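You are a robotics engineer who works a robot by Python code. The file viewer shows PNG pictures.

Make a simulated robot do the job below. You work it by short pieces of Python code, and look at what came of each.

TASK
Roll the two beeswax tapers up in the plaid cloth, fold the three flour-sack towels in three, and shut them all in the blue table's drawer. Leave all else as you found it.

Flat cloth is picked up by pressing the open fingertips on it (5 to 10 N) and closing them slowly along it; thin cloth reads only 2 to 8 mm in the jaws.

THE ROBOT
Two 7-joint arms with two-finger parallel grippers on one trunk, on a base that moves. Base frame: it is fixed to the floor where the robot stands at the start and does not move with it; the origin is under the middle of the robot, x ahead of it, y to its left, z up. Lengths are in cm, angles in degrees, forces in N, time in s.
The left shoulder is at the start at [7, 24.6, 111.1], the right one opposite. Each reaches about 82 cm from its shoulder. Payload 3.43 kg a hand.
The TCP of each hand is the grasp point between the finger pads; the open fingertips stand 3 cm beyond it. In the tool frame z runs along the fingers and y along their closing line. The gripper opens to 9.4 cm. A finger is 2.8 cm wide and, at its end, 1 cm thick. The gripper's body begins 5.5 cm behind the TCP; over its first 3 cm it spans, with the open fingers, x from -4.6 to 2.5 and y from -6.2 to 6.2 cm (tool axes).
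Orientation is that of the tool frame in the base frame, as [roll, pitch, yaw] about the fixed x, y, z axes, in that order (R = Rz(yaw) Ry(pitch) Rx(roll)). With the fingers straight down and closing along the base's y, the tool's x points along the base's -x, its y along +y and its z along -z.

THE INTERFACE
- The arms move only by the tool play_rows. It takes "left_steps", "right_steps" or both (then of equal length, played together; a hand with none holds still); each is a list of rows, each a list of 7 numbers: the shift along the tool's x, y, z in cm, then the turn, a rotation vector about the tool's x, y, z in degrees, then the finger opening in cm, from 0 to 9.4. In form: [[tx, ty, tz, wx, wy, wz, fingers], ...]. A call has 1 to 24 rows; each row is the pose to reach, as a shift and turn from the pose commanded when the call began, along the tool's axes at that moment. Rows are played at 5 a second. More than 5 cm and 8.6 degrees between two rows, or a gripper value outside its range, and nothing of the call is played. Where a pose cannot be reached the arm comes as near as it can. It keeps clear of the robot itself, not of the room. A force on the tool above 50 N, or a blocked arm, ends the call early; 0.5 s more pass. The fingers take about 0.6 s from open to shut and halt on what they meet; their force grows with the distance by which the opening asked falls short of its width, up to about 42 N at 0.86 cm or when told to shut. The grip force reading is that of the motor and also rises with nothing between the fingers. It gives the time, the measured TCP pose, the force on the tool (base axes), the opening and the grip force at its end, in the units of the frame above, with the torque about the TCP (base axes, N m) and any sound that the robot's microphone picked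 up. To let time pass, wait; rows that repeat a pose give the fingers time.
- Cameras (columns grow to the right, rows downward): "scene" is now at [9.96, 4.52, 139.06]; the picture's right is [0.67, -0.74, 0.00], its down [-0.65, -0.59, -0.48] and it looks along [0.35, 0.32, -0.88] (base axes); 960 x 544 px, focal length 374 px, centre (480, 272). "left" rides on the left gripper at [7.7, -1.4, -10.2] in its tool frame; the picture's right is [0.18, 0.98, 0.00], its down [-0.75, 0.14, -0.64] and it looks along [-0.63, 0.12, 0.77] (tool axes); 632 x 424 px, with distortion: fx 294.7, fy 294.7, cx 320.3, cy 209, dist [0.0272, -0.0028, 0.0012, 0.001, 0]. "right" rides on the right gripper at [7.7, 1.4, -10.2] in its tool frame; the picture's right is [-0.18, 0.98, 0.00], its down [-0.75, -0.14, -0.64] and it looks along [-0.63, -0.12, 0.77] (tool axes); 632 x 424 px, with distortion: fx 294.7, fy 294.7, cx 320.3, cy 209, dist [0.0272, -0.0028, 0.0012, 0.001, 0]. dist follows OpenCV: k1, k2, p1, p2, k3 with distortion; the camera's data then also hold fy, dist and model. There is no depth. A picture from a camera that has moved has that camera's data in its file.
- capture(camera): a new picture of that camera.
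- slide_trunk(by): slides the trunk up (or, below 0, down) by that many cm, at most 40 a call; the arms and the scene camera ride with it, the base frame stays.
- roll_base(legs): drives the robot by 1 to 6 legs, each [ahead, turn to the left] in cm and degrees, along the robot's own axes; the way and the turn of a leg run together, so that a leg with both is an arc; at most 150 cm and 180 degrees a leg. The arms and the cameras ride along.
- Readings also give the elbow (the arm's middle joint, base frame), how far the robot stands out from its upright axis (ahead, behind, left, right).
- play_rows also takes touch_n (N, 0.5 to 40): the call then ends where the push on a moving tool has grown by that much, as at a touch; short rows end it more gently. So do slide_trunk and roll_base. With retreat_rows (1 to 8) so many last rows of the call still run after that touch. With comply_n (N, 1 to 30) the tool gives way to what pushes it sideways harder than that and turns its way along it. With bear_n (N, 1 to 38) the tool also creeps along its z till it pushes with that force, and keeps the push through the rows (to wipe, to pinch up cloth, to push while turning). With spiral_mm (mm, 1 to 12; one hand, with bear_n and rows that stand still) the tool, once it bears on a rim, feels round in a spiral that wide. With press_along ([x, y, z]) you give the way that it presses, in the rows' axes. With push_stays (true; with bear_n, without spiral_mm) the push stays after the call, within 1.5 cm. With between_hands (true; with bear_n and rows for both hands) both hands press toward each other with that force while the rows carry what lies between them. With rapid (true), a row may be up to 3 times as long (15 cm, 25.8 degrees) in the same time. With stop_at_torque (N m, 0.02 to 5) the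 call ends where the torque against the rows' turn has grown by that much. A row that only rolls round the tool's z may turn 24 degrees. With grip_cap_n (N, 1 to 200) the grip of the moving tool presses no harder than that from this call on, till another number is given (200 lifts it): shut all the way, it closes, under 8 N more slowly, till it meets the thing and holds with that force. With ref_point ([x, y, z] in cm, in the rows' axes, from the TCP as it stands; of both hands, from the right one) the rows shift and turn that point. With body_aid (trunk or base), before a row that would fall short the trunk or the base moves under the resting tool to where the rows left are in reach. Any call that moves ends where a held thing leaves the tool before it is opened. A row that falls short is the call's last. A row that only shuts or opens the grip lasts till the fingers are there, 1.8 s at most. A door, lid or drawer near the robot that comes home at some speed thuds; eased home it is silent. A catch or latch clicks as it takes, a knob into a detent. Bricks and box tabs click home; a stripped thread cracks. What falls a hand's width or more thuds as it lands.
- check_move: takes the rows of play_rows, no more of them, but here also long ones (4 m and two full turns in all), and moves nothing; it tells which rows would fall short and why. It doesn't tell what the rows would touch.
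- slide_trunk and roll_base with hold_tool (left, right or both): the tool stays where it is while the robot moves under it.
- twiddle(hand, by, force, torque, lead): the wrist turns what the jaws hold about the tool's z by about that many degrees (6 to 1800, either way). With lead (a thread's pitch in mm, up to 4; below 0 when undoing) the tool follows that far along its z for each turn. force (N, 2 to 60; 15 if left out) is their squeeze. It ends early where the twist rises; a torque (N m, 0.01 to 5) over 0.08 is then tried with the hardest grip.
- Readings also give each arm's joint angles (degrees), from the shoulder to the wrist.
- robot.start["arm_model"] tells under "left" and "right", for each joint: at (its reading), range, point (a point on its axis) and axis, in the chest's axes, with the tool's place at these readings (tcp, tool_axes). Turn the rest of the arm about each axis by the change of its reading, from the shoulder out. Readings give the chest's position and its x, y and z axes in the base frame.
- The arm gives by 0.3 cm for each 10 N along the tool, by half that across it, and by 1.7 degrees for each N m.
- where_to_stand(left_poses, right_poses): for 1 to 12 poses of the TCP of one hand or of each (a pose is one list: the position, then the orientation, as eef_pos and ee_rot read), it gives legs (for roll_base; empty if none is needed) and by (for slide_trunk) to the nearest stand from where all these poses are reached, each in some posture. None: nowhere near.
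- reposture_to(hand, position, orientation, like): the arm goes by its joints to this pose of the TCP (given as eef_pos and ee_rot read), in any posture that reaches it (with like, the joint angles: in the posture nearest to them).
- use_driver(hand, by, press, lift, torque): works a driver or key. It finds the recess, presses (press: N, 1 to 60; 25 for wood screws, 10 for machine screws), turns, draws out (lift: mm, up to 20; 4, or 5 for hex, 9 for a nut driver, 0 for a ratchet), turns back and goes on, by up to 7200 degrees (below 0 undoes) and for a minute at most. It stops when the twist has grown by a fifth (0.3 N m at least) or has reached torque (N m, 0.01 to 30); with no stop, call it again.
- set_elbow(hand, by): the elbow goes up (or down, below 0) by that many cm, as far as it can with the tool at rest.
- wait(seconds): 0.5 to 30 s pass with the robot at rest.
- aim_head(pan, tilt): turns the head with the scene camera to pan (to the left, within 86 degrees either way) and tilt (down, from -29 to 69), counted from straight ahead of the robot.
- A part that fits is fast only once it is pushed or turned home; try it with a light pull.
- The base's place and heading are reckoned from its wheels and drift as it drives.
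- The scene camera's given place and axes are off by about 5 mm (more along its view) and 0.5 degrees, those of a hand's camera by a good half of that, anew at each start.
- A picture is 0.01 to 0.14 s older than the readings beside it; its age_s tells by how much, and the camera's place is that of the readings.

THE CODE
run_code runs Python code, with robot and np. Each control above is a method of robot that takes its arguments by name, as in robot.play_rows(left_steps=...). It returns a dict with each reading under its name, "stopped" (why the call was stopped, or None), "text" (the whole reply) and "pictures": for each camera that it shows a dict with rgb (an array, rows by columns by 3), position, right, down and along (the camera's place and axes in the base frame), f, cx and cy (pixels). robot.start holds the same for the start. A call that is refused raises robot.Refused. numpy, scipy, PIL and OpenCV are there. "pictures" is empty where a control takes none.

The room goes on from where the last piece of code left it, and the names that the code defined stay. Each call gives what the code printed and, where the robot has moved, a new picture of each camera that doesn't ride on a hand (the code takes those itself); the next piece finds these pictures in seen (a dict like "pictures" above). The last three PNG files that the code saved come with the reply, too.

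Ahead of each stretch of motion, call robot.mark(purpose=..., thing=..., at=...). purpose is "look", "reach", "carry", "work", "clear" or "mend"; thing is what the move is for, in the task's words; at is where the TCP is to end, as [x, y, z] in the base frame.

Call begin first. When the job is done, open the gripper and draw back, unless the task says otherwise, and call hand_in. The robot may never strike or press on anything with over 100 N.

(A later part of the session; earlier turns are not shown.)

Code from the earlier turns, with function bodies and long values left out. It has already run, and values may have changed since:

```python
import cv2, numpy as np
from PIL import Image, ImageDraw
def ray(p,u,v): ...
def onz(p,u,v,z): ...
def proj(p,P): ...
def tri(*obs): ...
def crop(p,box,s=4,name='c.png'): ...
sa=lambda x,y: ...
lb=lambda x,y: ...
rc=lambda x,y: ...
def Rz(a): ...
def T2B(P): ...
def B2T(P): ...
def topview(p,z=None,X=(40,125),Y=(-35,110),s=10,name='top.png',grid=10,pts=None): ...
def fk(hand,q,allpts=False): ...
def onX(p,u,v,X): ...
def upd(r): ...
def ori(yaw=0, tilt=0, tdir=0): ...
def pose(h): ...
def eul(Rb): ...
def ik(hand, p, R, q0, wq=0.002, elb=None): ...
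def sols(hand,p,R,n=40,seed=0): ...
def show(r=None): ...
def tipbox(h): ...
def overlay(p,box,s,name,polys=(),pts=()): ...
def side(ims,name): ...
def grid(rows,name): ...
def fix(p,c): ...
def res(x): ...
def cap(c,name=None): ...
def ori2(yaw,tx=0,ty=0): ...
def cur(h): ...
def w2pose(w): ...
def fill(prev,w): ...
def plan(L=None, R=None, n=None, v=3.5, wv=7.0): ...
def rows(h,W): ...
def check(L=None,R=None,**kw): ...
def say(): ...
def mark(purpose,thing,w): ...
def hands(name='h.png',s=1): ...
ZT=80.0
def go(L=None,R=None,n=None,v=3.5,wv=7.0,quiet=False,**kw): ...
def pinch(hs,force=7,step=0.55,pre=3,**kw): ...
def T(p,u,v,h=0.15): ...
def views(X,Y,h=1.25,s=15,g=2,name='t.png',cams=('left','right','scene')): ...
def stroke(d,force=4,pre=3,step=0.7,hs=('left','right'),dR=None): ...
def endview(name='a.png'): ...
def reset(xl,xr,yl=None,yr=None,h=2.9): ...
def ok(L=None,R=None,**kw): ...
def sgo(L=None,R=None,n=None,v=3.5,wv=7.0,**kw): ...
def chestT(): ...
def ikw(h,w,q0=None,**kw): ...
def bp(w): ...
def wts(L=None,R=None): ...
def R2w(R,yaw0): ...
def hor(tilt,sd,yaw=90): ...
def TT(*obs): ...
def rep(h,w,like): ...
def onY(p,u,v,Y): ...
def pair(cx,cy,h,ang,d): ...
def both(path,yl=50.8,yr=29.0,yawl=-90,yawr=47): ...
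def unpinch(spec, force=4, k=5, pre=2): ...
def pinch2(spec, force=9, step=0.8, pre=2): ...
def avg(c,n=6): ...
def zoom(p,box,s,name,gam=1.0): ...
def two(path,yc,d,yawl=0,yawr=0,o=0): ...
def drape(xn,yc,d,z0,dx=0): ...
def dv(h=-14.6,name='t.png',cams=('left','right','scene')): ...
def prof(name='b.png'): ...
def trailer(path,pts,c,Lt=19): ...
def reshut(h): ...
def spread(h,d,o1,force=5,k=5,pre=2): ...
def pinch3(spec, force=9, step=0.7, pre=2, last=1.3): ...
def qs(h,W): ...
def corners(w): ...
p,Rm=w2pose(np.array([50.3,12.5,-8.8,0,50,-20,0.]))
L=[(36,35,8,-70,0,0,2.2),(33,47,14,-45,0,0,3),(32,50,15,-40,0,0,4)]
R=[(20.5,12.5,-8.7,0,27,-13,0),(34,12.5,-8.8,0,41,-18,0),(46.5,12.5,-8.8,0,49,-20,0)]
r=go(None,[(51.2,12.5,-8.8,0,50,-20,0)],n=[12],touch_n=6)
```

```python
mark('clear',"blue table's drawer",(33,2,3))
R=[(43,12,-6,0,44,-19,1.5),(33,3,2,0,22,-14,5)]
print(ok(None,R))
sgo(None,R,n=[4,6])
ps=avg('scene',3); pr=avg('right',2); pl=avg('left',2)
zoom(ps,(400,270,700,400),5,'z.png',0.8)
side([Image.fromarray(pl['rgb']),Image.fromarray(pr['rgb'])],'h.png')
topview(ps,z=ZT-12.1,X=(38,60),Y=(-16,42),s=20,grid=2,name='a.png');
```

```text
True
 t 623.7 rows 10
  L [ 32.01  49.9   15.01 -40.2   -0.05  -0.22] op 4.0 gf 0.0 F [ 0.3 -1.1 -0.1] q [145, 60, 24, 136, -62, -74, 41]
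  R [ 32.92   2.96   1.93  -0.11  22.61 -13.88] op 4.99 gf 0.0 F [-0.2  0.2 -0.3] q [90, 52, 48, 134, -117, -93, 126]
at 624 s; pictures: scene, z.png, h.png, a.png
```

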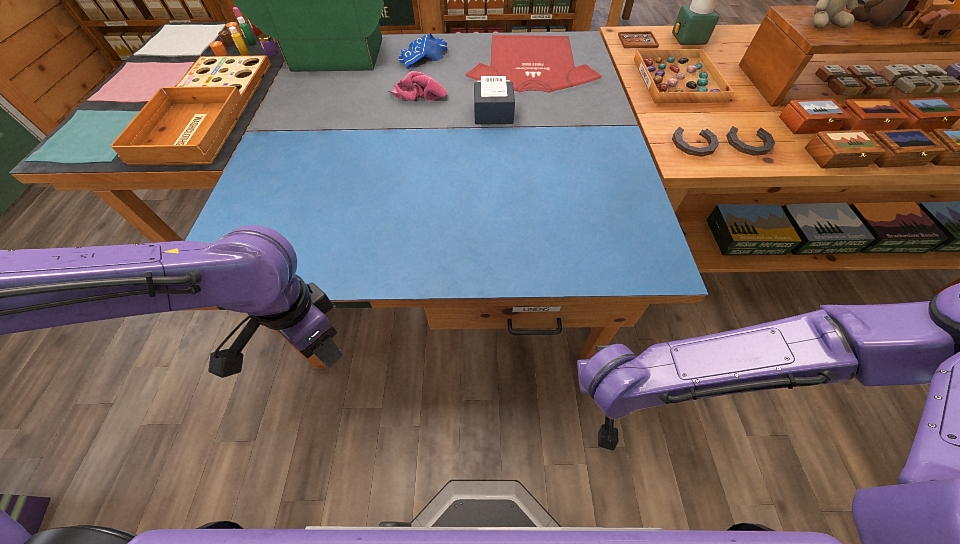

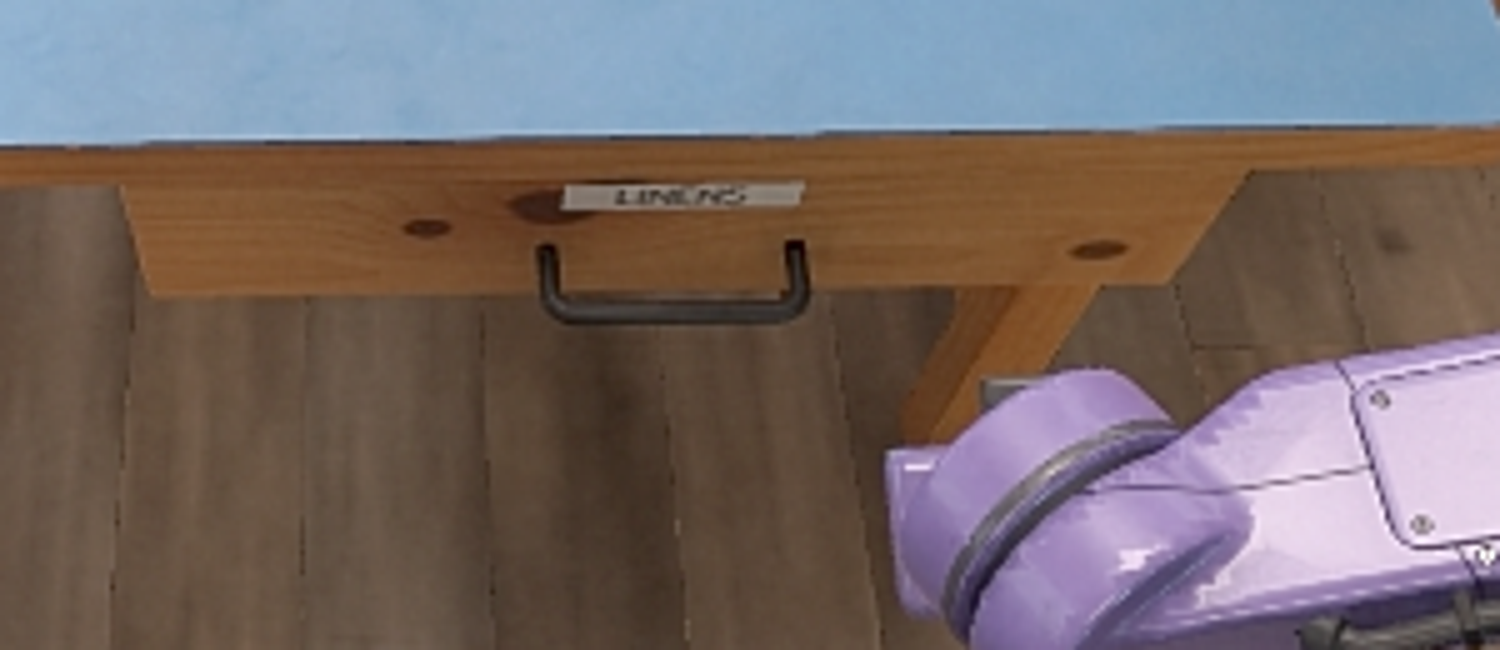

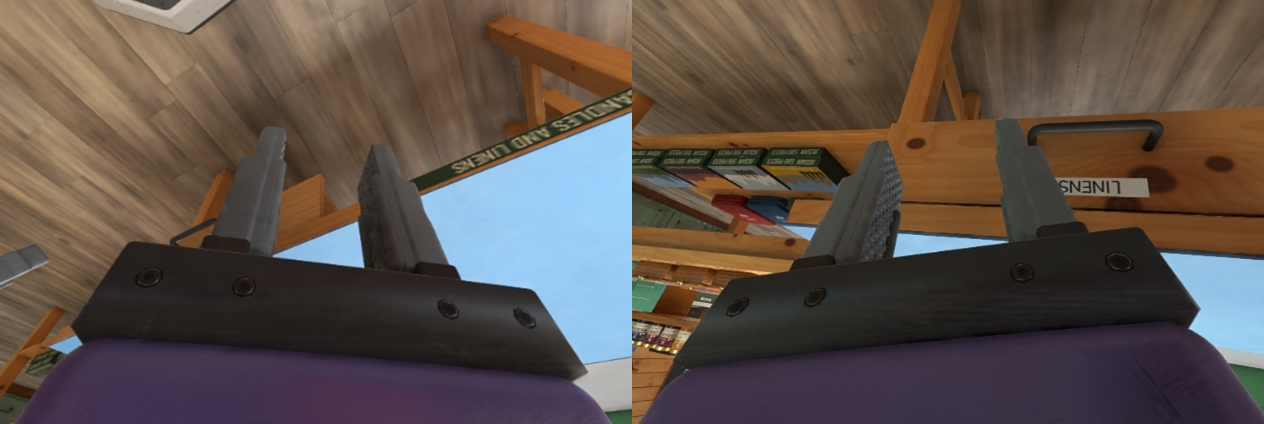

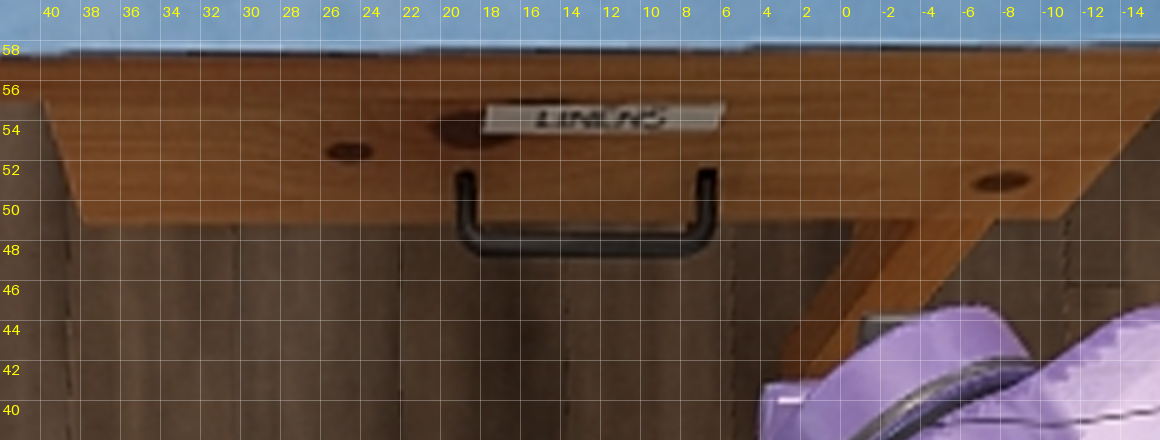

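Request:
hand_in()

```text
Handed in.
```

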